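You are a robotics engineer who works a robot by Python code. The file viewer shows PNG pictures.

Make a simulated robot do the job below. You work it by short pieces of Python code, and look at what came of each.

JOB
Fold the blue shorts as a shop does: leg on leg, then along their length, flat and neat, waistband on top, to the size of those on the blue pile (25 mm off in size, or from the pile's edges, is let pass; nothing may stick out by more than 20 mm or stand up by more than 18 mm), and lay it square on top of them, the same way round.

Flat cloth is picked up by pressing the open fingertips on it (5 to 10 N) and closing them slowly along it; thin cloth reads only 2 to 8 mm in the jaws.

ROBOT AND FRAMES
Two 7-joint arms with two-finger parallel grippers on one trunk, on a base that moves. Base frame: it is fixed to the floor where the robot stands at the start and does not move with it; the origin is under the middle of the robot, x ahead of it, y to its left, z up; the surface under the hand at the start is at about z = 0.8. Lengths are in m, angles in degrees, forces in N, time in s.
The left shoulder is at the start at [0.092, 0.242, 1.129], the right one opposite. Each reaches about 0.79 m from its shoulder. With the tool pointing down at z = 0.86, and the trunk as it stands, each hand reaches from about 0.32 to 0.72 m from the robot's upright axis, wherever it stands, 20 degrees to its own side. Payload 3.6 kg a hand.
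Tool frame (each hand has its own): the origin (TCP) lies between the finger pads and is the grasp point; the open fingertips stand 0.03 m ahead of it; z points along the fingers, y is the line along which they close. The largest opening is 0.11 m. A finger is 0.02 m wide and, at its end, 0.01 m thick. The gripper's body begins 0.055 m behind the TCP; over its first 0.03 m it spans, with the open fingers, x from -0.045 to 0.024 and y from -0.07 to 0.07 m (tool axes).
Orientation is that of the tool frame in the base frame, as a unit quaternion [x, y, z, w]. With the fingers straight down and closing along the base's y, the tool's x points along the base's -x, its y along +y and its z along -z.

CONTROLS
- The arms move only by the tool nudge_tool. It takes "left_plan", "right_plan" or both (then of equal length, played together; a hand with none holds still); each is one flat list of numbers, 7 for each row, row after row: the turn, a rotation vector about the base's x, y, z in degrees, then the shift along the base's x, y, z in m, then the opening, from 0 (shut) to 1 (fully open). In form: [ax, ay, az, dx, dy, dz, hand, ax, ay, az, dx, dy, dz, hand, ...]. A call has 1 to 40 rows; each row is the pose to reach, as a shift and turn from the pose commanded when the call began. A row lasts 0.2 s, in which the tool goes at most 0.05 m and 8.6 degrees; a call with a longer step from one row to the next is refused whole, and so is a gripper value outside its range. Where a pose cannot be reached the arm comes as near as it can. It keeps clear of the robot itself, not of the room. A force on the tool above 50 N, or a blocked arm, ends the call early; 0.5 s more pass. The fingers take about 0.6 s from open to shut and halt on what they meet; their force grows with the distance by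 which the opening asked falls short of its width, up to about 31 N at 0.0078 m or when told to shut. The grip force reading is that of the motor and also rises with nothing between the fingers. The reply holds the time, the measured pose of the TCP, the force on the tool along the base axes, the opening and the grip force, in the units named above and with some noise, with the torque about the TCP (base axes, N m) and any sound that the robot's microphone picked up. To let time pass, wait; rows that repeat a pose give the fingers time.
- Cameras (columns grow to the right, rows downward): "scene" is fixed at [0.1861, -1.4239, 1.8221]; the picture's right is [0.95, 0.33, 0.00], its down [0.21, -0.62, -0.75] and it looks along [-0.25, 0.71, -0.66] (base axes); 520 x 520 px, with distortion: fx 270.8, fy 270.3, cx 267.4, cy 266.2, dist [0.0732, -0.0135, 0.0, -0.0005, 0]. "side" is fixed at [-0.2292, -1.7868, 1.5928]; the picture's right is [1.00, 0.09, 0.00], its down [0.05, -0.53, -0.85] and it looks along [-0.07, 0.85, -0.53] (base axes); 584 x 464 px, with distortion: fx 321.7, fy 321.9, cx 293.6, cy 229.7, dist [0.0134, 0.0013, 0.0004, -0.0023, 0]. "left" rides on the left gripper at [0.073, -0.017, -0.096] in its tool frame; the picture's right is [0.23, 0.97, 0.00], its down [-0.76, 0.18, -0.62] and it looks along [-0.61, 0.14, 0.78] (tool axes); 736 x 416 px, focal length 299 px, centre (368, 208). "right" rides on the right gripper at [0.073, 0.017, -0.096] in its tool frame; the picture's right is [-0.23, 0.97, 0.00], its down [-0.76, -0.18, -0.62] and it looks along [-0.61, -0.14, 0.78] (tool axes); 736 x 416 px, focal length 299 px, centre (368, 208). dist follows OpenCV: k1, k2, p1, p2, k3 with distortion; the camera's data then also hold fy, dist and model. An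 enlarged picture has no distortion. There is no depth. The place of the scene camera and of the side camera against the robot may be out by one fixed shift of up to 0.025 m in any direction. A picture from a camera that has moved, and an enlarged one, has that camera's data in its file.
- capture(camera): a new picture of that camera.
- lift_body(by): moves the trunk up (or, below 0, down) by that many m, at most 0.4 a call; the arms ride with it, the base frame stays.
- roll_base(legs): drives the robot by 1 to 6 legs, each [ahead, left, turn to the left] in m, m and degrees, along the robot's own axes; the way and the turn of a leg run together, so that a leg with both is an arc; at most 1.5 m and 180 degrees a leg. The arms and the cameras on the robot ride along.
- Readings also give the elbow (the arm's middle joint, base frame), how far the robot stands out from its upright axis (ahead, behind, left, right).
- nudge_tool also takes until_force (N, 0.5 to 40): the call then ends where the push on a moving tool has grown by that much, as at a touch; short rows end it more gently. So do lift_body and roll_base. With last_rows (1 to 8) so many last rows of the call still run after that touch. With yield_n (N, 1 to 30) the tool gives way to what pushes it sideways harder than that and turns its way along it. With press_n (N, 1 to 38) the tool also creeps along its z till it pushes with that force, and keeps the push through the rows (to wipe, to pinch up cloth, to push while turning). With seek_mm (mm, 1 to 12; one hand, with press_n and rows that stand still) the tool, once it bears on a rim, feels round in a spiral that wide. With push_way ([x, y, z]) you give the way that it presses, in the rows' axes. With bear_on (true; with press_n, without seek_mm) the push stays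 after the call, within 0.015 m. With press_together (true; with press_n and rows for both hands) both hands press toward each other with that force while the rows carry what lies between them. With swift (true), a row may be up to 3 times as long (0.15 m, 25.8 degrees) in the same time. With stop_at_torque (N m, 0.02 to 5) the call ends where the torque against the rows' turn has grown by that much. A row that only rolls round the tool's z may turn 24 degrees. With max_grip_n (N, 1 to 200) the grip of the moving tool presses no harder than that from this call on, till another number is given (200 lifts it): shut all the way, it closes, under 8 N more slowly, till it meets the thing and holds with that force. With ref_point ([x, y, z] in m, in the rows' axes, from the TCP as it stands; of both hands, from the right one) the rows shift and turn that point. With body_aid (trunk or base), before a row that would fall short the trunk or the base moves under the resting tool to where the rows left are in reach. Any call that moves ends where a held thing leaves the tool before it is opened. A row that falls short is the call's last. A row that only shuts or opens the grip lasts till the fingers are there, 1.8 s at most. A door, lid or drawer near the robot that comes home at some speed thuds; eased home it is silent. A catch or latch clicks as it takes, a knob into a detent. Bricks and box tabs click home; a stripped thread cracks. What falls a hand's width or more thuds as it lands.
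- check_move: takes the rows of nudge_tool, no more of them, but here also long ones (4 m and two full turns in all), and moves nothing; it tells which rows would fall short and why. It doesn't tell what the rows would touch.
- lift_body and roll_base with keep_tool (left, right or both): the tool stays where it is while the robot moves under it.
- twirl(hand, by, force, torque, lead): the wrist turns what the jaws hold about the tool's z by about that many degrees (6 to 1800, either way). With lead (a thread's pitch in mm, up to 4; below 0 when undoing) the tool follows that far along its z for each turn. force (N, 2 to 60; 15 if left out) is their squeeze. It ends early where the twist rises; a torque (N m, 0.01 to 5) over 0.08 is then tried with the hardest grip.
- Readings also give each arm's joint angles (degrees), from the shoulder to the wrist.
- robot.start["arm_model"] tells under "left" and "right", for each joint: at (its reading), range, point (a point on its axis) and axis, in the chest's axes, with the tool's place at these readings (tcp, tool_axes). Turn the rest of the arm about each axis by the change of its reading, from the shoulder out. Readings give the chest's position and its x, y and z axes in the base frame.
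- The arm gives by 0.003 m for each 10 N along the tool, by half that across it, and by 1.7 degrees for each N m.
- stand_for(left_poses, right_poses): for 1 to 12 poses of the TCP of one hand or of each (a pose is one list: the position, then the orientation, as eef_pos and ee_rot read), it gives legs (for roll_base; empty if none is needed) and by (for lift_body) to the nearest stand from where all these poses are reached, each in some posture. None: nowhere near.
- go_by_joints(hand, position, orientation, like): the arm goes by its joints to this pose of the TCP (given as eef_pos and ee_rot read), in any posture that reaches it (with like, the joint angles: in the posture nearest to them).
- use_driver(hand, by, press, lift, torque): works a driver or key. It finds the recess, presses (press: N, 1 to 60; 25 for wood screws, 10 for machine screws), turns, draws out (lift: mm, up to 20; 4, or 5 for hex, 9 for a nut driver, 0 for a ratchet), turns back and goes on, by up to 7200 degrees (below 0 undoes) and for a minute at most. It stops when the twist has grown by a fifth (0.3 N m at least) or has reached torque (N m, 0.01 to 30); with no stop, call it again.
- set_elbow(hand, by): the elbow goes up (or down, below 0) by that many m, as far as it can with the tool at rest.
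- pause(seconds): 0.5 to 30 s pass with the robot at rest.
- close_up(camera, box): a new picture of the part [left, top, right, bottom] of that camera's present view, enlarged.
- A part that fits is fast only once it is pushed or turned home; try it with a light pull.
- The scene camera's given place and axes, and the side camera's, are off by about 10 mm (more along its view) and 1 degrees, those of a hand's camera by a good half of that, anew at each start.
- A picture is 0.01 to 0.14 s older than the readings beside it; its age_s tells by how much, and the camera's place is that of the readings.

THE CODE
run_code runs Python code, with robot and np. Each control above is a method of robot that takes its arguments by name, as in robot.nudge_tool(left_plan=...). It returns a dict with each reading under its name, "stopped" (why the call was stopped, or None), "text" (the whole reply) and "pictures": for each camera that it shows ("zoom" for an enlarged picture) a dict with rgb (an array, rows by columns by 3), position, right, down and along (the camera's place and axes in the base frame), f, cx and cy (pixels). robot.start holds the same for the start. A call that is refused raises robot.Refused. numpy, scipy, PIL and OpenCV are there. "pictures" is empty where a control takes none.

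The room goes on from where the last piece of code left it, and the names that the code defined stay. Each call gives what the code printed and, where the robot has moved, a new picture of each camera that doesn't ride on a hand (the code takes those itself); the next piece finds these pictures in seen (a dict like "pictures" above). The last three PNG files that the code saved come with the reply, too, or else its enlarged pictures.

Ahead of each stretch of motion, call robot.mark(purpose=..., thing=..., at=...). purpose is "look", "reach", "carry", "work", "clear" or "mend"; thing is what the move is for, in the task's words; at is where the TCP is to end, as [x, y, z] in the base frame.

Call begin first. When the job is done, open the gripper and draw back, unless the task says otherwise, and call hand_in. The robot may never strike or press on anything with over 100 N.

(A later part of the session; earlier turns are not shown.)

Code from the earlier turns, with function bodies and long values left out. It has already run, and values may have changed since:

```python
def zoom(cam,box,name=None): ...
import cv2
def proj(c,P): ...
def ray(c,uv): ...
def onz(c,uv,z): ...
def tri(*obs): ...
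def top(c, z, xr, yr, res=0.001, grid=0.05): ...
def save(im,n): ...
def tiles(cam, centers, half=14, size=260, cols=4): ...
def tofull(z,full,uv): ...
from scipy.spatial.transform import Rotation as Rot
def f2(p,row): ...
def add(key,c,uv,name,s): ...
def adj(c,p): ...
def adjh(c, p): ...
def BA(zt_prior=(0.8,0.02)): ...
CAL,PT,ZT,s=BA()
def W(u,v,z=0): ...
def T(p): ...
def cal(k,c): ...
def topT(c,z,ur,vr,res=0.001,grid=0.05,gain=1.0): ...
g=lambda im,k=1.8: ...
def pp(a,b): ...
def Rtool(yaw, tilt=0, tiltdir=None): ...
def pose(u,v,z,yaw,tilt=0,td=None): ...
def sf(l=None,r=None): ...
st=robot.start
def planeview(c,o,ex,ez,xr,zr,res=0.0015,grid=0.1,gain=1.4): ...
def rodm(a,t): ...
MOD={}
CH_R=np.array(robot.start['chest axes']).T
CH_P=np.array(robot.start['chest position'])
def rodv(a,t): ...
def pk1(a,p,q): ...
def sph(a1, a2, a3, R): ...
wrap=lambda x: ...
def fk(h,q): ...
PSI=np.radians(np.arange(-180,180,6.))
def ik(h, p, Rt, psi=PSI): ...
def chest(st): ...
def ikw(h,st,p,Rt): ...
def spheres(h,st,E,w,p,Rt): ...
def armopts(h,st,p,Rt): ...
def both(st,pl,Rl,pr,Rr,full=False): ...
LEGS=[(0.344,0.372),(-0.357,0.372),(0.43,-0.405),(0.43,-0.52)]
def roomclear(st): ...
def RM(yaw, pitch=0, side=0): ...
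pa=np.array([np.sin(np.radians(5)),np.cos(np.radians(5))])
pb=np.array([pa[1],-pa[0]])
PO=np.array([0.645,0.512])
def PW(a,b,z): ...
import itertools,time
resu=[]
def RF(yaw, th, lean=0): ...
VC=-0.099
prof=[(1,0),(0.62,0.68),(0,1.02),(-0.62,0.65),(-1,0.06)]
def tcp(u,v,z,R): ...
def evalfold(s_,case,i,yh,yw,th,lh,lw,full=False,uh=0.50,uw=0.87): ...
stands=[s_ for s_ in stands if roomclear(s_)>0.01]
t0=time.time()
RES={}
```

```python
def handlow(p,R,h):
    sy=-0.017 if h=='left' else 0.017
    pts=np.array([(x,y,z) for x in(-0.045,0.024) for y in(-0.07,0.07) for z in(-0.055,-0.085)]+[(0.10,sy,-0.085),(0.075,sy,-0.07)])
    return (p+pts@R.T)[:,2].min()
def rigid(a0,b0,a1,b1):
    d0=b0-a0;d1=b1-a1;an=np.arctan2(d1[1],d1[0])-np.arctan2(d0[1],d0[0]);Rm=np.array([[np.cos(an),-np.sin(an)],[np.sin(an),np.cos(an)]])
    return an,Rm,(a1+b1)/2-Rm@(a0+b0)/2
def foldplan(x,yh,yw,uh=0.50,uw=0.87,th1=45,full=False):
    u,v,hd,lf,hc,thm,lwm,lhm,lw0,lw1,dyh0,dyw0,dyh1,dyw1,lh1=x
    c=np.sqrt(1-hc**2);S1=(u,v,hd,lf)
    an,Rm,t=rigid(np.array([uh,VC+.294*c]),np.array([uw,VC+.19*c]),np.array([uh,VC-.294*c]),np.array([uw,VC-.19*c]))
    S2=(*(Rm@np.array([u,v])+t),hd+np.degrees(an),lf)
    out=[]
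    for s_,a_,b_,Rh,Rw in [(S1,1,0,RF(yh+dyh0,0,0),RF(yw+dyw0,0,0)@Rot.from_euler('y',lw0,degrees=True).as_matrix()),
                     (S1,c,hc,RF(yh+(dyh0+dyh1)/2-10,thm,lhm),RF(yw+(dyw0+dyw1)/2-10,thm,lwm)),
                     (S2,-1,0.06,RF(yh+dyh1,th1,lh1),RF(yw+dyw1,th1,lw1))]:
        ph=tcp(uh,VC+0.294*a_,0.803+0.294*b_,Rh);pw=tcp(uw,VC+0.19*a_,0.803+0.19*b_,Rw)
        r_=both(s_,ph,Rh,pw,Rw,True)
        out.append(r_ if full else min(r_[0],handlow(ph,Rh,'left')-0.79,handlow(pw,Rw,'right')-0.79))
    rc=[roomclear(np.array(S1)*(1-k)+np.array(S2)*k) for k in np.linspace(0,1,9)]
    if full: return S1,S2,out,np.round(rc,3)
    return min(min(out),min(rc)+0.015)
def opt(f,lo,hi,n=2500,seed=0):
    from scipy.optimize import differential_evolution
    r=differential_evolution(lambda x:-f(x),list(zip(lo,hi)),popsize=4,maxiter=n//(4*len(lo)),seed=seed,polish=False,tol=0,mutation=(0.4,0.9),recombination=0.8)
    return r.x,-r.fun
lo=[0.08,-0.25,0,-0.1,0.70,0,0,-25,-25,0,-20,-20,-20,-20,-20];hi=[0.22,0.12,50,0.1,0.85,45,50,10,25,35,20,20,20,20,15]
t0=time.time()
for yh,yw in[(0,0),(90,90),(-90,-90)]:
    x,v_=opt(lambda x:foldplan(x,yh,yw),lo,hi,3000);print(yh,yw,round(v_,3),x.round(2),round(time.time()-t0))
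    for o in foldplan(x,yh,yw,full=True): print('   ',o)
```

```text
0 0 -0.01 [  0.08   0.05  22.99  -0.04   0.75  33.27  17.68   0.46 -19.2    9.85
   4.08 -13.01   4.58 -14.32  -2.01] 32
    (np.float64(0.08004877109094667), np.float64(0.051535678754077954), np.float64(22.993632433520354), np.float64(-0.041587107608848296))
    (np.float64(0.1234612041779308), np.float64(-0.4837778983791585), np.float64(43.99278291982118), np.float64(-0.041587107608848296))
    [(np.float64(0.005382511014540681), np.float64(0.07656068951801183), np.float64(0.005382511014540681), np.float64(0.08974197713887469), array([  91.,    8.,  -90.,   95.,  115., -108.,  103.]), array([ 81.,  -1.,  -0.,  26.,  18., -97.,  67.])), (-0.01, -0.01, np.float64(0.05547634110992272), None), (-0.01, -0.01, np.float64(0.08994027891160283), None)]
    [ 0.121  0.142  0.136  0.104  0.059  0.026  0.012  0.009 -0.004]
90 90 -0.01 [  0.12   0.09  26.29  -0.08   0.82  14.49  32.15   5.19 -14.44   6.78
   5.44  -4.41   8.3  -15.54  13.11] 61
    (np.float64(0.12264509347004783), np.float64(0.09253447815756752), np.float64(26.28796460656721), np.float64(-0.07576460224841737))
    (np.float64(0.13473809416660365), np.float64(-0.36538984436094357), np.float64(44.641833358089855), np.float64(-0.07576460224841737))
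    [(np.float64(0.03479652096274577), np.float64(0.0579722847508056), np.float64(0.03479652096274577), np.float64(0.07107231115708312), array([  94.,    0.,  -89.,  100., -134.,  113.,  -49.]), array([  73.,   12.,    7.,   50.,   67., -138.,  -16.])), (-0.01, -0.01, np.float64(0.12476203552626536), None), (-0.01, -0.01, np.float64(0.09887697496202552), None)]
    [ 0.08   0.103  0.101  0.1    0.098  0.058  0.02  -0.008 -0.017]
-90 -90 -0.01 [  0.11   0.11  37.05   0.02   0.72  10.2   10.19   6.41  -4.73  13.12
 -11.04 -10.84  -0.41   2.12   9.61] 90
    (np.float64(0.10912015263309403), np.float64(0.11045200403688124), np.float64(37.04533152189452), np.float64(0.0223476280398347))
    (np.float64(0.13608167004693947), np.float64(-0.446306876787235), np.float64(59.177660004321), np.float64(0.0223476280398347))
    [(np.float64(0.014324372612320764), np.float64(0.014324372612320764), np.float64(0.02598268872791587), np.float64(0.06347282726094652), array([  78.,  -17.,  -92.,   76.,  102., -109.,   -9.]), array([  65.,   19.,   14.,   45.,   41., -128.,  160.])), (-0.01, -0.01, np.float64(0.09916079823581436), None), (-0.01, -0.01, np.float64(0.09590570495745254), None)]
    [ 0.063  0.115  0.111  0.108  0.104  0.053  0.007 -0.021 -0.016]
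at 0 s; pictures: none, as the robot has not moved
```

```python
def sph(a1,a2,a3,R):
    q=R@a3; c=a1@a2; al=(c*(a2@a3)-q@a1)/(c*c-1); be=(c*(q@a1)-a2@a3)/(c*c-1)
    n=np.cross(a1,a2); g2=(1-al**2-be**2-2*al*be*c)/(n@n); gg=np.sqrt(np.maximum(g2,1e-9)); out=[]
    e=np.cross(a3,a2);e/=np.linalg.norm(e)
    for s_ in(1,-1):
        z=al[:,None]*a1+be[:,None]*a2+s_*gg[:,None]*n
        t2=pk1(a2,np.broadcast_to(a3,z.shape),z); t1=pk1(a1,z,q)
        R3=np.swapaxes(rodv(a1,t1)@rodv(a2,t2),1,2)@R
        t3=pk1(a3,np.broadcast_to(e,z.shape),R3@e); out.append(np.stack([t1,t2,t3],-1))
    return np.array(out),np.minimum(g2,0)
def ik(h,p,Rt,psi=PSI):
    m=MOD[h];w=p+Rt@m['wt'];d=np.linalg.norm(w-m['S']);slack=m['d4'].max()-d
    i=m['imax'];q4=np.interp(-d,-m['d4'][i:],m['q4'][i:]);R4=rodm(m['ax'][3],q4-m['at'][3])
    w0=m['E']+R4@(m['Wc']-m['E'])-m['S'];a=w0/np.linalg.norm(w0);b=(w-m['S'])/d
    e0=m['E']-m['S'];e0=e0-(e0@a)*a;e0/=np.linalg.norm(e0);up=CH_R[2]-(CH_R[2]@b)*b;up/=np.linalg.norm(up)
    Rb=np.array([b,up,np.cross(b,up)]).T@np.array([a,e0,np.cross(a,e0)])
    Rs=rodv(b,psi)@Rb
    qs,b1=sph(*m['ax'][:3],Rs); Rw=np.swapaxes(Rs@R4,1,2)@(Rt@m['R'])
    qw,b2=sph(*m['ax'][4:],Rw); el=m['S']+Rs@(m['E']-m['S']);mid=m['rng'].mean(1)
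    Q=np.vstack([np.c_[qs[i]+m['at'][:3],np.full(len(psi),q4),qw[j]+m['at'][4:]] for i in(0,1) for j in(0,1)]);Q=mid+wrap(Q-mid)
    E=np.tile(el,(4,1));mg=np.degrees(np.minimum(Q-m['rng'][:,0],m['rng'][:,1]-Q));mg[:,3]=np.degrees(m['rng'][3,1]-q4)
    mg=mg.min(1);bad=np.tile(b1+b2,4);mg=np.where(bad<0,np.minimum(mg,-10)+60*bad,mg)
    if d<m['d4'].min(): mg=mg-(m['d4'].min()-d)*400
    k=np.argsort(-mg)[:50]
    return Q[k],E[k],w,mg[k],slack
def foldplan(x,yh,yw,case,th1,uh=0.50,uw=0.87,full=False):
    u,v,hd,lf,hc,thm,thm2,lwm,lhm,lw0,lw1,dyh0,dyw0,dyh1,dyw1,lh1,lh0=x
    c=np.sqrt(1-hc**2);S1=(u,v,hd,lf)
    an,Rm,t=rigid(np.array([uh,VC+.294*c]),np.array([uw,VC+.19*c]),np.array([uh,VC-.294*c]),np.array([uw,VC-.19*c]))
    S2=(*(Rm@np.array([u,v])+t),hd+np.degrees(an),lf)
    out=[]
    for s_,a_,b_,Rh,Rw in [(S1,1,0,RF(yh+dyh0,0,0)@Rot.from_euler('y',lh0,degrees=True).as_matrix(),RF(yw+dyw0,0,0)@Rot.from_euler('y',lw0,degrees=True).as_matrix()),
                     (S1,c,hc,RF(yh+(dyh0+dyh1)/2-10,thm,lhm),RF(yw+(dyw0+dyw1)/2-10,thm2,lwm)),
                     (S2,-1,0.06,RF(yh+dyh1,th1[0],lh1),RF(yw+dyw1,th1[1],lw1))]:
        ph=tcp(uh,VC+0.294*a_,0.803+0.294*b_,Rh);pw=tcp(uw,VC+0.19*a_,0.803+0.19*b_,Rw)
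        r_=both(s_,ph,Rh,pw,Rw,True) if case==2 else both(s_,pw,Rw,ph,Rh,True)
        out.append(r_ if full else min(r_[0],handlow(ph,Rh,'left')-0.79,handlow(pw,Rw,'right')-0.79))
    rc=[roomclear(np.array(S1)*(1-k)+np.array(S2)*k) for k in np.linspace(0,1,7)]
    if full: return np.round(S1,3),np.round(S2,3),*[(np.round(o[:4],3),*o[4:]) for o in out],np.round(rc,3)
    o=np.array(out+[min(rc)+0.015]); return o.min()+0.05*np.minimum(o,0.04).mean()
t0=time.time()
for yh,yw,case,th1 in[(0,0,2,(20,30)),(90,90,2,(20,30)),(0,0,1,(40,20)),(90,90,1,(40,20))]:
    lo=[0.08,-0.25,0 if case==2 else -50,-0.1,0.68,-20,-20,0,-25,-25,0,-20,-20,-20,-20,-20,-20];hi=[0.22,0.15,50 if case==2 else 10,0.1,0.85,45,45,55,10,30,35,20,20,20,20,15,20]
    x,v_=opt(lambda x:foldplan(x,yh,yw,case,th1),lo,hi,2600);print(yh,yw,case,round(v_,3),x.round(2),round(time.time()-t0))
    for o in foldplan(x,yh,yw,case,th1,full=True): print('   ',o)
```

```text
0 0 2 0.019 [  0.12   0.11   4.4   -0.1    0.68  21.71  25.16  35.11   1.95 -24.81
  21.29   6.34  18.83   9.37  -6.27  13.23  -3.57] 32
    [ 0.12   0.106  4.395 -0.098]
    [ 0.154 -0.474 27.647 -0.098]
    (array([0.018, 0.051, 0.018, 0.167]), array([  84.,   23.,  -74.,  124.,  128., -135.,  148.]), array([ 99.,   4., -91.,  39., 101., -76.,  44.]))
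    (array([0.047, 0.047, 0.077, 0.13 ]), array([ 134.,   -4.,  -89.,   88., -118.,  144., -152.]), array([108.,  28., -89.,  70.,  99., -65.,  79.]))
    (array([0.02 , 0.02 , 0.091, 0.072]), array([ 101.,  -15.,  -91.,  105.,  131., -141.,  152.]), array([ 97.,  34., -90.,  75.,  91., -61., 102.]))
    [0.042 0.102 0.096 0.05  0.014 0.003 0.003]
90 90 2 0.005 [  0.1    0.07  17.65  -0.1    0.69 -12.56 -15.3   49.75 -17.99 -24.98
  22.68   4.16 -18.95   2.89   3.67  12.76   0.42] 63
    [ 0.098  0.069 17.647 -0.099]
    [ 0.148 -0.512 40.716 -0.099]
    (array([0.005, 0.092, 0.005, 0.152]), array([ 101.,   14.,  -91.,  106., -125.,  108.,  -46.]), array([ 99.,  17., -90.,  26., -96.,  83., 108.]))
    (array([0.049, 0.057, 0.11 , 0.049]), array([128.,  -0., -92.,  73., -81., 117., -79.]), array([ 106.,   31.,  -89.,   82.,   74., -102.,   21.]))
    (array([0.005, 0.005, 0.12 , 0.065]), array([ 101.,  -21.,  -91.,   98.,  122., -134., -144.]), array([ 96.,  51., -89.,  86.,  85., -63.,  12.]))
    [ 0.104  0.121  0.105  0.038  0.001 -0.01  -0.01 ]
0 0 1 0.028 [  0.16   0.11 -15.34   0.07   0.75   2.96  13.06  32.59   5.02 -16.48
  33.35  16.39   5.62  14.26   3.11 -11.38 -19.31] 98
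    [  0.163   0.106 -15.342   0.067]
    [ 0.182 -0.407  5.817  0.067]
    (array([0.026, 0.029, 0.026, 0.074]), array([ 82.,  13., -87.,  47.,  84., -79.,  83.]), array([  49.,  -12.,  -89.,   95.,   62., -120.,  106.]))
    (array([0.052, 0.052, 0.055, 0.053]), array([  95.,    7.,  -93.,   59.,   82., -100.,   94.]), array([115.,  -0., -92., 113., 126., -97., 122.]))
    (array([0.027, 0.027, 0.054, 0.135]), array([ 77.,  -3., -89.,  45.,  54., -80.,  78.]), array([ 47.,  42., -73., 122.,  86., -65.,  72.]))
    [0.011 0.087 0.095 0.067 0.038 0.027 0.015]
90 90 1 0.038 [  0.19   0.1  -18.57   0.04   0.84  17.86  14.57  39.28 -17.37   8.13
  34.48  -7.91  10.77   1.28 -15.27 -16.46 -19.93] 132
    [  0.19    0.099 -18.572   0.035]
    [ 0.192 -0.309 -1.472  0.035]
    (array([0.036, 0.044, 0.036, 0.112]), array([  90.,   26.,  -97.,   55., -110.,   79.,  -54.]), array([ 61.,  -9., -89., 100.,  80., -99.,  33.]))
    (array([0.049, 0.063, 0.076, 0.049]), array([ 116.,    8., -119.,   76., -139.,   92.,  -43.]), array([ 133.,    8., -105.,  106.,  -59.,   76.,  141.]))
    (array([0.038, 0.038, 0.053, 0.121]), array([ 70.,  -6., -68.,  52.,  41., -99., 155.]), array([ 50.,  50., -67., 123., 110., -76., -19.]))
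    [0.021 0.042 0.042 0.042 0.042 0.03  0.021]
at 0 s; pictures: none, as the robot has not moved
```

```python
def bluemask(im):
    im=im.astype(float); return (im[...,2]>im[...,0]*1.15)&(im[...,2]>im[...,1]*1.02)
As=zoom('scene',[358,238,503,352]);Bs=zoom('side',[430,175,562,250])
for k,c in(('scene',As),('side',Bs)):
    im=topT(cal(k,c),0.802,(0.40,0.96),(-0.46,0.28),0.001,grid=0);m=bluemask(im)
    print(k)
    for u in np.arange(0.45,0.925,0.03):
        r=int(round((0.96-u)/0.001));idx=np.where(m[r])[0]
        print('  %.2f  left %.3f right %.3f mid %.3f'%(u,0.28-idx[0]*0.001,0.28-idx[-1]*0.001,0.28-(idx[0]+idx[-1])*0.0005))
save(topT(cal('scene',As),0.802,(0.40,0.98),(-0.46,0.28),0.0007,gain=1.4),'a.png')
z_=zoom('right',[235,100,335,160],'b.png')
z_=zoom('side',[526,192,546,208],'c.png')
```

```text
scene
  0.45  left 0.219 right -0.414 mid -0.097
  0.48  left 0.215 right -0.413 mid -0.099
  0.51  left 0.211 right -0.411 mid -0.100
  0.54  left 0.207 right -0.409 mid -0.101
  0.57  left 0.204 right -0.406 mid -0.101
  0.60  left 0.200 right -0.403 mid -0.101
  0.63  left 0.184 right -0.388 mid -0.102
  0.66  left 0.181 right -0.384 mid -0.101
  0.69  left 0.177 right -0.378 mid -0.100
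  0.72  left 0.170 right -0.370 mid -0.100
  0.75  left 0.161 right -0.360 mid -0.099
  0.78  left 0.151 right -0.348 mid -0.098
  0.81  left 0.138 right -0.335 mid -0.098
  0.84  left 0.124 right -0.320 mid -0.098
  0.87  left 0.107 right -0.303 mid -0.098
  0.90  left 0.105 right -0.296 mid -0.095
side
  0.45  left 0.226 right -0.414 mid -0.094
  0.48  left 0.224 right -0.414 mid -0.095
  0.51  left 0.221 right -0.413 mid -0.096
  0.54  left 0.215 right -0.410 mid -0.097
  0.57  left 0.212 right -0.408 mid -0.098
  0.60  left 0.206 right -0.405 mid -0.099
  0.63  left 0.191 right -0.390 mid -0.099
  0.66  left 0.188 right -0.386 mid -0.099
  0.69  left 0.186 right -0.378 mid -0.096
  0.72  left 0.179 right -0.370 mid -0.095
  0.75  left 0.172 right -0.360 mid -0.094
  0.78  left 0.162 right -0.348 mid -0.093
  0.81  left 0.150 right -0.334 mid -0.092
  0.84  left 0.136 right -0.320 mid -0.092
  0.87  left 0.119 right -0.302 mid -0.091
  0.90  left 0.117 right -0.294 mid -0.088
at 0 s; pictures: a.png, b.png, c.png
```

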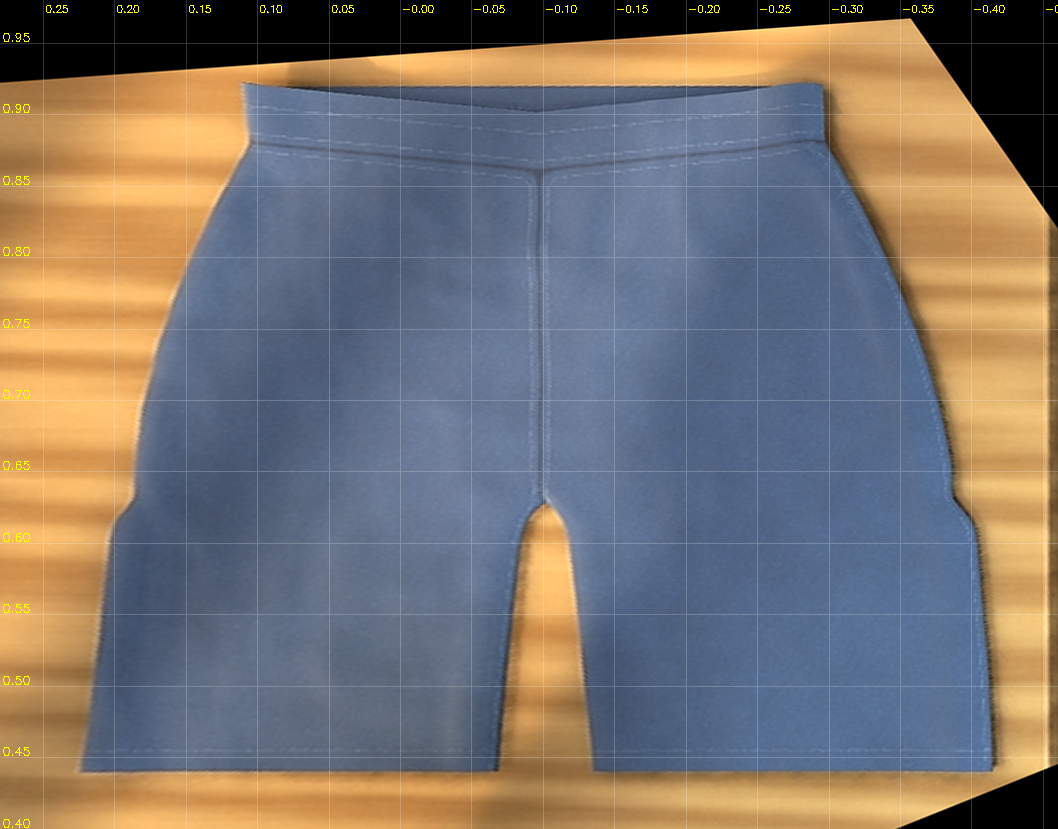

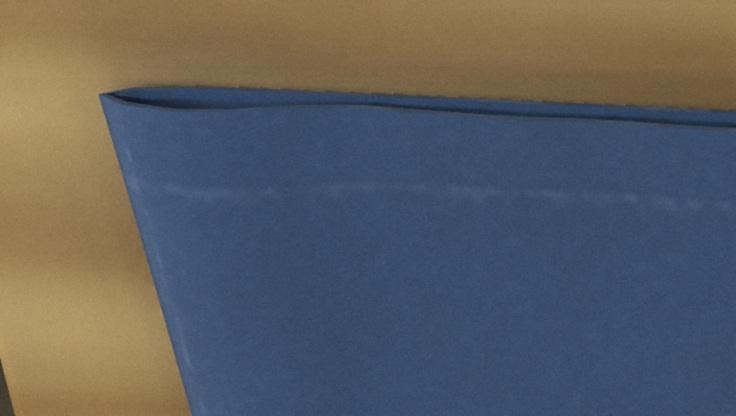

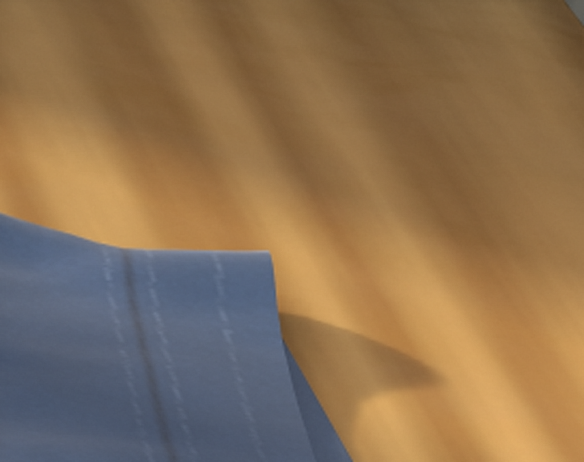

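```python
UH,RH_,UW,RW_=0.52,0.295,0.838,0.198
def Ry(a): return Rot.from_euler('y',a,degrees=True).as_matrix()
def fp(x,yh,th1,full=False):
    u,v,hd,lf,hc,thm,thm2,lwm,lhm,lw0,lw1,lh1,lh0,ymh,ymw,u2,dv2,dh2=x
    c=np.sqrt(1-hc**2);S1=np.array((u,v,hd,lf))
    an,Rm,t=rigid(np.array([UH,VC+RH_*c]),np.array([UW,VC+RW_*c]),np.array([UH,VC-RH_*c]),np.array([UW,VC-RW_*c]))
    S2=np.array((*(Rm@np.array([u,v])+t),hd+np.degrees(an),lf))
    out=[]
    ps=[(S1,1,0,RF(yh-4)  if 0 else RF(yh-4,0)@Ry(lh0),RF(65,0)@Ry(lw0),0.02),
        (S1,c,hc,RF(yh-8+ymh,thm,lhm),RF(80+ymw,thm2,lwm),0),
        (S2,-1,0.07,RF(yh+4,th1[0],lh1),RF(110,th1[1],lw1),0)]
    for s_,a_,b_,Rh,Rw,ex in ps:
        ph=tcp(UH-ex,VC+RH_*a_,0.803+RH_*b_,Rh);pw=tcp(UW+ex,VC+RW_*a_-ex*0.4,0.803+RW_*b_,Rw)
        r_=both(s_,pw,Rw,ph,Rh,True)
        out.append(r_ if full else min(r_[0],handlow(ph,Rh,'right')-0.785,handlow(pw,Rw,'left')-0.785))
    rc=[roomclear(S1*(1-k)+S2*k) for k in np.linspace(0,1,7)]
    if full: return np.round(S1,3),np.round(S2,3),*[(np.round(o[:4],3),*o[4:]) for o in out],np.round(rc,3)
    o=np.array(out+[min(rc)+0.015]); return min(o.min(),0.04)+0.05*np.minimum(o,0.05).mean()-0.0002*(abs(lw0)+abs(lh0)+0.3*abs(lw1)+0.3*abs(lh1))
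lo=[0.1,0.0,-40,-0.1,0.75,0,0,0,-20,-10,0,-15,-20,-10,-10,0,0,0];hi=[0.22,0.15,5,0.08,0.92,35,35,40,10,25,35,15,20,10,10,1e-6,1e-6,1e-6]
SOL={}
for yh,th1 in[(90,(38,30)),(-90,(50,30))]:
    x,v_=opt(lambda x:fp(x,yh,th1),lo,hi,5000);print(yh,round(v_,3),x.round(2));SOL[yh]=x
    for o in fp(x,yh,th1,full=True): print('   ',o)
```

```text
90 0.031 [  0.19   0.1  -18.95   0.05   0.85  17.78   5.07  25.9   -9.65   0.09
  34.9   -2.   -19.85   0.28   1.94   0.     0.     0.  ]
    [  0.188   0.1   -18.946   0.048]
    [ 0.191 -0.314 -0.802  0.048]
    (array([0.036, 0.036, 0.036, 0.105]), array([  89.,   21.,  -97.,   51., -117.,   87.,  -91.]), array([ 60.,  -9., -90.,  97.,  80., -97.,  26.]))
    (array([0.058, 0.08 , 0.077, 0.058]), array([ 112.,   17., -108.,   80., -132.,   94.,  -43.]), array([ 137.,    8., -109.,  108.,  -58.,   66.,  139.]))
    (array([0.036, 0.036, 0.036, 0.075]), array([  77.,   -8.,  -92.,   51.,   58., -104., -157.]), array([ 46.,  53., -67., 130.,  86., -67., -12.]))
    [0.021 0.056 0.056 0.055 0.048 0.03  0.021]
-90 0.031 [  0.22   0.12 -24.62   0.07   0.88   9.86  16.79  24.03 -12.69   0.03
  34.97   0.13  19.99  -1.7   -1.11   0.     0.     0.  ]
    [  0.216   0.118 -24.615   0.067]
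    [ 0.208 -0.257 -7.866  0.067]
    (array([0.036, 0.071, 0.036, 0.135]), array([  86.,   32.,  -97.,   67., -121.,   84.,  -78.]), array([  54.,   -9.,  -91.,   99.,   76.,  -99., -158.]))
    (array([0.068, 0.08 , 0.071, 0.068]), array([ 114.,   13., -114.,   78., -132.,  105.,  -48.]), array([118.,   6., -91., 107., -88.,  96., -36.]))
    (array([0.035, 0.035, 0.058, 0.101]), array([  73.,   -8.,  -88.,   51.,   57., -110., -150.]), array([ 29.,  54., -53., 121., 103., -61., 133.]))
    [0.021 0.049 0.051 0.052 0.054 0.036 0.021]
at 0 s; pictures: none, as the robot has not moved
```

```python
CUR=robot.start
def curpose(h,r=None):
    r=r or CUR; return np.array(r[h+'_eef_pos']),Rot.from_quat(r[h+'_ee_rot']).as_matrix()
def curstand(r=None):
    r=r or CUR; x,y,hd=r['robot x, y, heading'];t=T([x,y,0]);return np.array([t[0],t[1],hd+16,r['chest position'][2]-1.1327])
def rel(s_,p,R,s0):
    # the pose that is, against stand s0, what (p,R) is against stand s_
    Rz=Rot.from_euler('z',s0[2]-s_[2],degrees=True).as_matrix()
    return W(s0[0],s0[1],s0[3])+Rz@(p-W(s_[0],s_[1],s_[3])),Rz@R
def rowof(p0,R0_,p,R,op): return [*map(float,Rot.from_matrix(R@R0_.T).as_rotvec(degrees=True)),*map(float,p-p0),float(op)]
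def chk(seq):
    s0=curstand();Lr=[];Rr=[]
    for s_,pl,Rl,pr,Rr_ in seq:
        Lr+=rowof(*curpose('left'),*rel(s_,pl,Rl,s0),0.4);Rr+=rowof(*curpose('right'),*rel(s_,pr,Rr_,s0),0.4)
    return robot.check_move(left_plan=Lr,right_plan=Rr)['text']
def foldseq(S1,hc=0.85,lh0=-15,thh=38,thw=30,lw1=30):
    c=np.sqrt(1-hc**2);S1=np.array(S1)
    an,Rm,t=rigid(np.array([UH,VC+RH_*c]),np.array([UW,VC+RW_*c]),np.array([UH,VC-RH_*c]),np.array([UW,VC-RW_*c]))
    S2=np.array((*(Rm@S1[:2]+t),S1[2]+np.degrees(an),S1[3]));seq=[]
    def add_(s_,a_,b_,Rh,Rw,ex=0,dz=0):
        seq.append((s_,tcp(UW+ex,VC+RW_*a_-ex*0.4,0.803+RW_*b_+dz,Rw),Rw,tcp(UH-ex,VC+RH_*a_,0.803+RH_*b_+dz,Rh),Rh))
    Rh0=RF(86,0)@Ry(lh0);Rw0=RF(-115,0);Rhm=RF(82,18,-8);Rwm=RF(-100,8,20)
    add_(S1,1,0,Rh0,Rw0,0.02,0.10);add_(S1,1,0,Rh0,Rw0,0.02);add_(S1,1,0,Rh0,Rw0);add_(S1,c,hc,Rhm,Rwm)
    add_(S2,-1,0.07,RF(94,thh,0),RF(-72,thw,lw1))
    return seq
seq=foldseq((0.19,0.10,-19,0.03))
for s_ in seq:
    o=both(*s_,True);print(np.round(o[:4],3),o[4:])
print(chk(seq))
```

```text
[0.02  0.058 0.02  0.055] (array([  91.,   25.,  -77.,   62.,  115., -114.,  -24.]), array([ 88., -15., -90., 102., 105., -98.,  41.]))
[0.026 0.042 0.026 0.08 ] (array([ 88.,  23., -91.,  54., 111., -93., -36.]), array([  62.,  -13.,  -89.,   96.,   86., -107.,   32.]))
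[0.025 0.063 0.025 0.091] (array([ 87.,  27., -91.,  64., 110., -93., -30.]), array([  67.,  -13.,  -90.,   92.,   88., -100.,   29.]))
[0.074 0.083 0.077 0.074] (array([ 114.,   14., -107.,   72.,  115., -100.,    7.]), array([ 139.,    9., -108.,  109.,  -58.,   67.,  140.]))
[0.026 0.033 0.026 0.093] (array([  80.,  -10.,  -90.,   49.,   66., -109.,   20.]), array([ 39.,  51., -58., 134.,  86., -74.,  -8.]))
right hand would fall short: row 1, 2, 3, 4, 5 (row 1: joint 4 at its end (1 is at the shoulder); short by 0.545 m and 100.0 degrees; another posture of the arm reaches the last pose; with body_aid the robot looks for a place from which the rows are in reach)
at 0 s; pictures: scene, side
```

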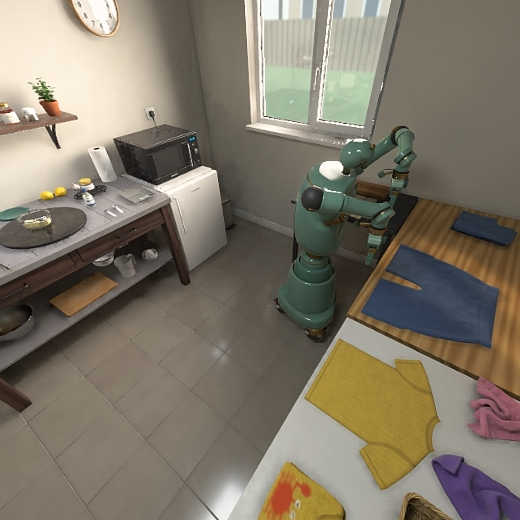

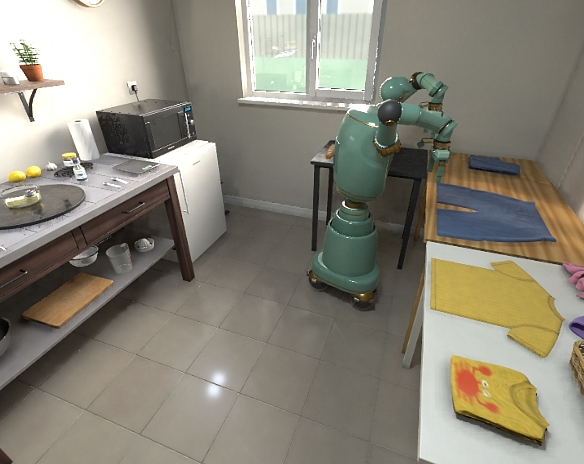

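```python
def rob(s_,x,y,z):
    a=np.radians(s_[2]-16); return W(s_[0],s_[1],z+s_[3])+np.array([x*np.cos(a)-y*np.sin(a),x*np.sin(a)+y*np.cos(a),0])
S1=(0.19,0.10,-19,0.03)
via=[(S1,rob(S1,0.46,0.10,1.06),RF(-19-35,0),rob(S1,0.40,-0.27,0.98),RF(-19+25,0)),
     (S1,rob(S1,0.57,0.17,0.99),RF(-19-70,0),rob(S1,0.41,-0.02,0.93),RF(-19+65,0))]
seq=foldseq(S1)
print(chk(via));print(chk(via+seq[:1]));print(chk(via+seq))
```

```text
every row is in reach
every row is in reach
every row is in reach
at 0 s; pictures: scene, side
```

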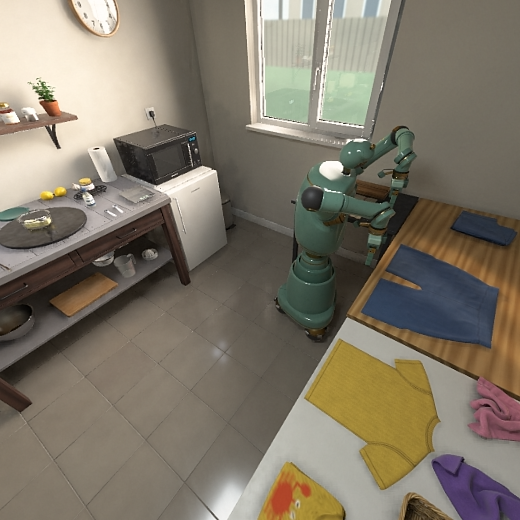

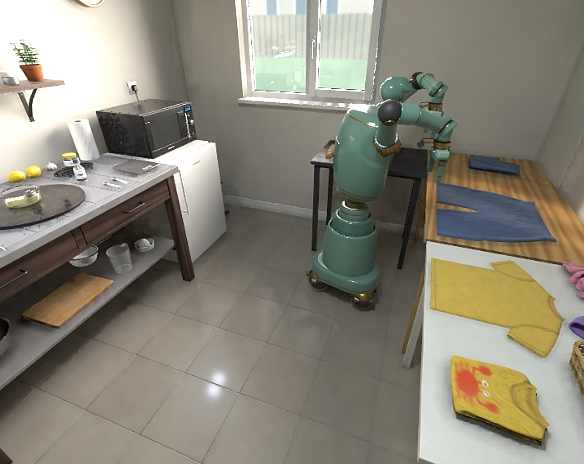

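```python
def viaf(S1): return [(S1,rob(S1,0.46,0.10,1.06),RF(S1[2]-35,0),rob(S1,0.40,-0.27,0.98),RF(S1[2]+25,0)),
     (S1,rob(S1,0.57,0.17,0.99),RF(S1[2]-70,0),rob(S1,0.41,-0.02,0.93),RF(S1[2]+65,0))]
for S1,kw in[((0.19,0.10,-19,0.0),dict(lh0=0)),((0.19,0.10,-19,0.0),dict(lh0=-10)),((0.18,0.11,-19,0.0),dict(lh0=0)),((0.19,0.10,-19,0.0),dict(lh0=-10,lw1=15)),((0.19,0.10,-24,0.0),dict(lh0=-10,lw1=15,thw=35)),((0.19,0.10,-24,0.0),dict(lh0=0,lw1=20,thw=40))]:
    seq=foldseq(S1,**kw);print(S1,kw,[round(both(*s_),3) for s_ in seq],round(roomclear(S1),3),chk(viaf(S1)+seq)[:230])
print([round(roomclear((0.19*k,0.1*k,16-35*k,0)),3) for k in np.linspace(0,1,9)])
```

```text
(0.19, 0.1, -19, 0.0) {'lh0': 0} [np.float64(-0.007), np.float64(-0.002), np.float64(-0.004), np.float64(0.073), np.float64(0.017)] 0.021 right hand would fall short: row 3, 4, 5 (row 3: joint 2 at its end (1 is at the shoulder); short by 0.012 m and 2.0 degrees; another posture of the arm reaches the last pose; with body_aid the robot looks for a place from which t
(0.19, 0.1, -19, 0.0) {'lh0': -10} [np.float64(0.011), np.float64(0.015), np.float64(0.014), np.float64(0.073), np.float64(0.017)] 0.021 every row is in reach
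(0.18, 0.11, -19, 0.0) {'lh0': 0} [np.float64(-0.002), np.float64(0.002), np.float64(0.0), np.float64(0.067), np.float64(0.023)] 0.011 right hand would fall short: row 3 (row 3: joint 2 at its end (1 is at the shoulder); short by 0.003 m and 1.0 degrees; another posture of the arm reaches the last pose; with body_aid the robot looks for a place from which the row
(0.19, 0.1, -19, 0.0) {'lh0': -10, 'lw1': 15} [np.float64(0.011), np.float64(0.015), np.float64(0.014), np.float64(0.073), np.float64(-0.009)] 0.021 every row is in reach
(0.19, 0.1, -24, 0.0) {'lh0': -10, 'lw1': 15, 'thw': 35} [np.float64(-0.001), np.float64(0.004), np.float64(0.002), np.float64(0.072), np.float64(0.008)] 0.035 every row is in reach
(0.19, 0.1, -24, 0.0) {'lh0': 0, 'lw1': 20, 'thw': 40} [np.float64(-0.019), np.float64(-0.014), np.float64(-0.017), np.float64(0.072), np.float64(0.012)] 0.035 right hand would fall short: row 3, 4, 5, 6 (row 3: joint 2 at its end (1 is at the shoulder); short by 0.042 m and 7.0 degrees; another posture of the arm reaches the last pose; with body_aid the robot looks for a place from whic
[np.float64(0.173), np.float64(0.16), np.float64(0.148), np.float64(0.12), np.float64(0.089), np.float64(0.063), np.float64(0.041), np.float64(0.027), np.float64(0.021)]
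at 0 s; pictures: scene, side
```

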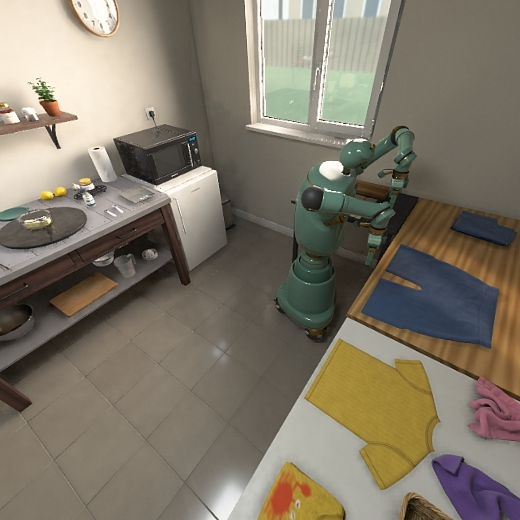

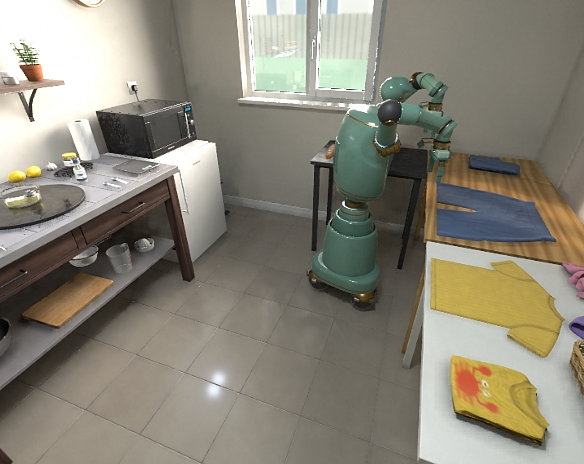

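```python
S1=(0.19,0.10,-19,0.0);seq=foldseq(S1,lh0=-12,lw1=22);S2=seq[-1][0];print(S2)
def eseq(S2,S3,sl=15,sr=20):
    q=[]
    for z_ in(0.93,0.835,1.10):
        q.append((S2,W(0.665,-0.125,z_),RF(-90,0),W(0.665,-0.355,z_),RF(90,0)))
    for a_,z_,pt in [(0.05,1.15,40),(0.21,1.10,75),(0.1,0.96,60),(0.0,0.87,45),(-0.05,0.93,45)]:
        q.append((S3,PW(a_,0.03,z_),RM(-5,pt,sl),PW(a_,0.255,z_),RM(-5,pt,sr)@Rot.from_euler('z',180,degrees=True).as_matrix()))
    return q
for S3 in[(0.27,0.13,55,0.1),(0.25,0.14,55,0.1),(0.21,0.14,55,0.0)]:
    q=eseq(S2,S3);print(S3,round(roomclear(S3),3),[float(round(both(*s_),3)) for s_ in q])
    print(chk([seq[-1]]*0+viaf(S1)[:1]+q)[:500])
```

```text
[ 0.193  -0.3164 -0.7429  0.    ]
(0.27, 0.13, 55, 0.1) 0.021 [0.078, 0.086, 0.098, 0.041, 0.033, 0.036, 0.022, 0.017]
every row is in reach
(0.25, 0.14, 55, 0.1) 0.024 [0.078, 0.086, 0.098, 0.029, 0.029, 0.023, 0.009, 0.005]
every row is in reach
(0.21, 0.14, 55, 0.0) 0.017 [0.078, 0.086, 0.098, -0.005, 0.001, 0.006, -0.006, -0.012]
left hand would fall short: row 5, 8, 9 (row 5: joint 2 at its end (1 is at the shoulder); short by 0.003 m and 0.0 degrees; no clear posture reaches the last pose from here; it does with the base -0.071 m ahead and -0.071 to the left; it does with the tool turned by [-3.0, -14.0, -6.0] degrees about the base axes; with body_aid the robot looks for a place from which the rows are in reach)
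at 0 s; pictures: scene, side
```

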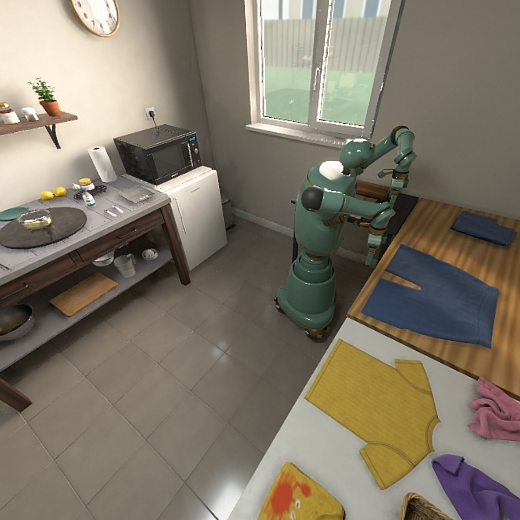

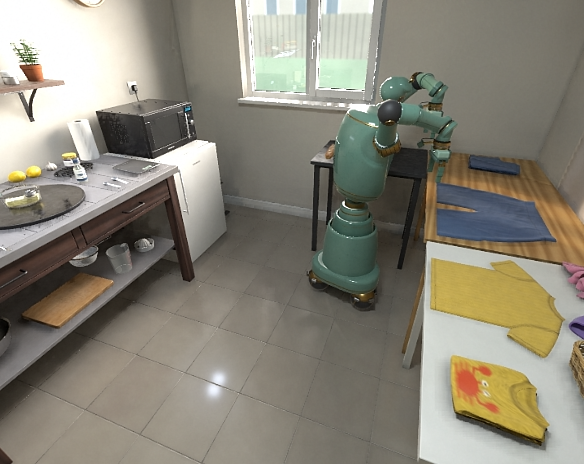

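```python
def legto(S,s0=None):
    s0=curstand() if s0 is None else s0
    a=np.radians(s0[2]);d=np.array(S[:2])-s0[:2];d=np.array([[np.cos(a),np.sin(a)],[-np.sin(a),np.cos(a)]])@d;th=np.radians(S[2]-s0[2])
    if abs(th)>1e-4: d=np.linalg.solve(np.array([[np.sin(th),-(1-np.cos(th))],[1-np.cos(th),np.sin(th)]])/th,d)
    return [float(d[0]),float(d[1]),float(np.degrees(th))]
def arcpts(s0,leg,n=11):
    out=[]
    for k in np.linspace(0,1,n):
        th=np.radians(leg[2])*k;d=np.array(leg[:2])*k
        if abs(th)>1e-6: d=np.array([[np.sin(th),-(1-np.cos(th))],[1-np.cos(th),np.sin(th)]])/th@d
        a=np.radians(s0[2]);d=np.array([[np.cos(a),-np.sin(a)],[np.sin(a),np.cos(a)]])@d
        out.append(np.array([s0[0]+d[0],s0[1]+d[1],s0[2]+leg[2]*k,s0[3]]))
    return out
def show(r):
    global CUR
    CUR=r
    print('t',r['clock'],'stopped',r['stopped'],'stand',curstand(r).round(3))
    for h in('left','right'):
        p,R=curpose(h,r)
        print(' ',h,'tcp',T(p).round(4),'tip',T(p+0.03*R[:,2]).round(4),'z',T(R[:,2]).round(2),'y',T(R[:,1]).round(2),'F',r[h+'_contact_force'],'gap',r[h+'_finger_gap'],'grip',r[h+'_gripper_force'],'q',np.round(r[h+'_joint angles']).astype(int))
leg=legto(S1);print(leg,[round(float(roomclear(s_)),3) for s_ in arcpts(curstand(),leg)])
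robot.mark(purpose='reach',thing='the blue shorts',at=list(map(float,W(0.86,0.09,0.83))))
r=robot.roll_base(legs=[leg]);show(r);print(r['text'])
```

```text
[0.1898399034154601, 0.10716154510876293, -35.3] [0.174, 0.159, 0.145, 0.132, 0.111, 0.085, 0.062, 0.042, 0.028, 0.02, 0.021]
t 2.6 stopped None stand [  0.188   0.104 -19.     -0.   ]
  left tcp [ 0.5194 -0.0207  1.1389] tip [ 0.5196 -0.0207  1.1089] z [ 0. -0. -1.] y [0.32 0.95 0.  ] F [0.1, 0.0, 0.1] gap 0.1099 grip 0.2 q [ 145   12  -96  105  163 -101  120]
  right tcp [ 0.3411 -0.3451  1.0511] tip [ 0.3411 -0.345   1.0211] z [-0.    0.01 -1.  ] y [0.32 0.95 0.01] F [0.2, -0.2, 0.3] gap 0.1099 grip 0.0 q [ 37 131 -18 140 149 -84  52]
clock: 2.6
left_eef_pos: [0.4936, -0.1631, 1.1389]
left_ee_rot: [0.3, 0.954, 0.0, 0.002]
left_contact_force: [0.1, 0.0, 0.1]
left_moment: [0.0, 0.01, 0.0]
left_finger_gap: 0.1099
left_gripper_force: 0.2
left_joint angles: [144.7, 12.1, -95.5, 104.9, 163.0, -101.3, 119.7]
left_elbow: [0.632, 0.092, 1.34]
right_eef_pos: [0.2328, -0.4258, 1.0511]
right_ee_rot: [0.297, 0.955, 0.003, -0.001]
right_contact_force: [0.2, -0.2, 0.3]
right_moment: [0.02, 0.01, 0.0]
right_finger_gap: 0.1099
right_gripper_force: 0.0
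right_joint angles: [37.4, 131.1, -18.5, 139.8, 149.0, -84.3, 51.8]
right_elbow: [-0.041, -0.368, 1.319]
trunk travel left (down, up): [-0.246, 0.517]
robot x, y, heading: [0.2093, 0.0477, -35.0]
stands out: [0.41, 0.32, 0.33, 0.56]
chest position: [0.2694, 0.0035, 1.1326]
chest axes: [[0.8048, -0.5583, -0.2014], [0.5701, 0.8216, 0.0002], [0.1654, -0.1149, 0.9795]]
at 3 s; pictures: scene, side
```

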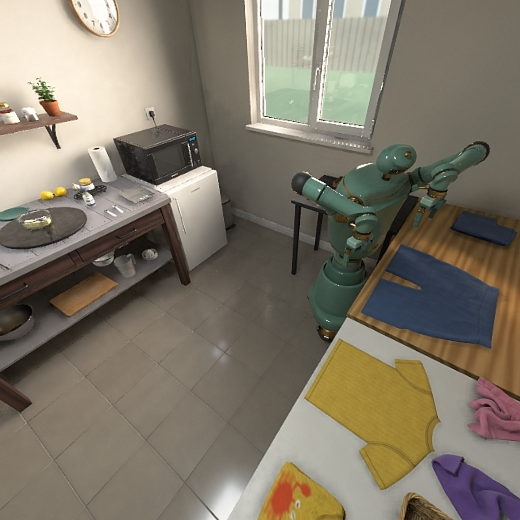

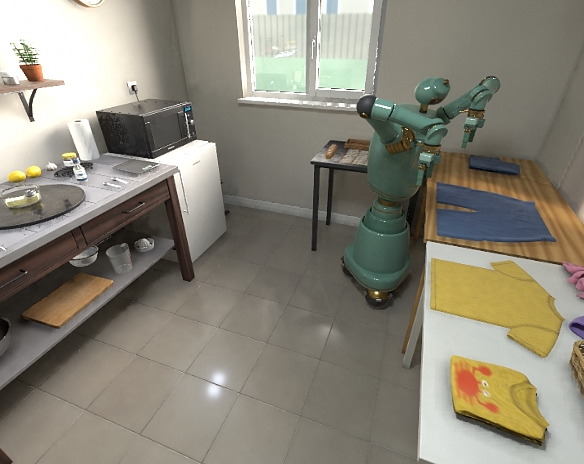

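```python
def cap(k): return robot.capture(camera=k)['pictures'][k]
def overlay(c,pts,scale=1.5,gain=1.3):
    im=cv2.resize(g(c['rgb'],gain),None,fx=scale,fy=scale,interpolation=cv2.INTER_CUBIC)
    for n,p in pts.items():
        uv,z=proj(c,p)
        if z>0 and np.abs(uv).max()<5000:
            q=tuple(int(round(x)) for x in (uv+.5)*scale-.5);cv2.drawMarker(im,q,(255,0,0),cv2.MARKER_CROSS,12,1);cv2.putText(im,n,(q[0]+5,q[1]-5),0,0.4,(255,255,0),1)
    return im
L1=cap('left');R1=cap('right')
save(np.vstack([overlay(cal('left',L1),PT),overlay(cal('right',R1),PT)]),'a.png')
from scipy.spatial.transform import RotationSpline
from scipy.interpolate import CubicSpline,PchipInterpolator
CMD={h:curpose(h) for h in('left','right')}
def path(keys,step=0.04,ang=7.5,ease=True,nmin=2):
    # keys: {hand:[(p,R,open),...]} of equal length; smooth curve from the present pose
    H=list(keys);n=len(keys[H[0]]);K={}
    for h in H: K[h]=[(*curpose(h),min(1,CUR[h+'_finger_gap']/0.11) if OPEN[h] is None else OPEN[h])]+list(keys[h])
    seg=[max(max(np.linalg.norm(K[h][i+1][0]-K[h][i][0])/step,Rot.from_matrix(K[h][i+1][1]@K[h][i][1].T).magnitude()*57.3/ang,0.3) for h in H) for i in range(n)]
    t=np.r_[0,np.cumsum(seg)];N=max(nmin,int(np.ceil(t[-1]))+(1 if ease else 0))
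    while True:
        s=np.linspace(0,1,N+1)
        if ease and N>3:
            w=np.ones(N);w[0]=0.6;w[-1]=0.45;s=np.r_[0,np.cumsum(w)]/w.sum()
        out={};ok=True
        for h in H:
            P=PchipInterpolator(t,np.array([k[0] for k in K[h]]))(s*t[-1])
            Rr=RotationSpline(t,Rot.from_matrix(np.array([k[1] for k in K[h]])))(np.clip(s*t[-1],0,t[-1]))
            O=np.interp(s*t[-1],t,[k[2] for k in K[h]])
            if np.linalg.norm(np.diff(P,axis=0),axis=1).max()>min(0.048,step*1.2) or (Rr[1:]*Rr[:-1].inv()).magnitude().max()*57.3>8.3: ok=False
            out[h]=[(P[i],Rr[i].as_matrix(),O[i]) for i in range(1,N+1)]
        if ok: return out
        N+=1
OPEN={'left':1.0,'right':1.0}
def rows(pl):
    kw={}
    for h,lst in pl.items():
        p0,R0_=curpose(h);kw[h+'_plan']=[x for p,R,o in lst for x in rowof(p0,R0_,p,R,np.clip(o,0,1))]
    return kw
def run(pl,**kw):
    r=robot.nudge_tool(**rows(pl),**kw)
    for h in pl: OPEN[h]=float(pl[h][-1][2])
    show(r);return r
def check(pl):
    t=robot.check_move(**rows(pl))['text'];print(len(next(iter(pl.values()))),'rows:',t);return t
S1=curstand()
Rh0=RF(86,0)@Ry(-12);Rw0=RF(-115,0)
GH=np.array([0.50,0.202]);GW=np.array([0.856,0.095]);OP=0.048/0.11
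v_=viaf(S1)
pl=path({'left':[(v_[0][1],v_[0][2],0.8),(v_[1][1]+W(0.02,0,0),v_[1][2],0.6),(tcp(*GW,0.875,Rw0),Rw0,OP)],
         'right':[(v_[0][3],v_[0][4],0.8),(v_[1][3],v_[1][4],0.6),(tcp(*GH,0.865,Rh0),Rh0,OP)]},step=0.042)
check(pl)
```

```text
19 rows: right hand would fall short: row 10, 11, 12, 13, 14, 15, 16, 17, 18, 19 (row 10: joint 1, 2 at its end (1 is at the shoulder); short by 0.024 m and 3.0 degrees; another posture of the arm reaches the last pose; with body_aid the robot looks for a place from which the rows are in reach)
at 3 s; pictures: scene, side, a.png
```

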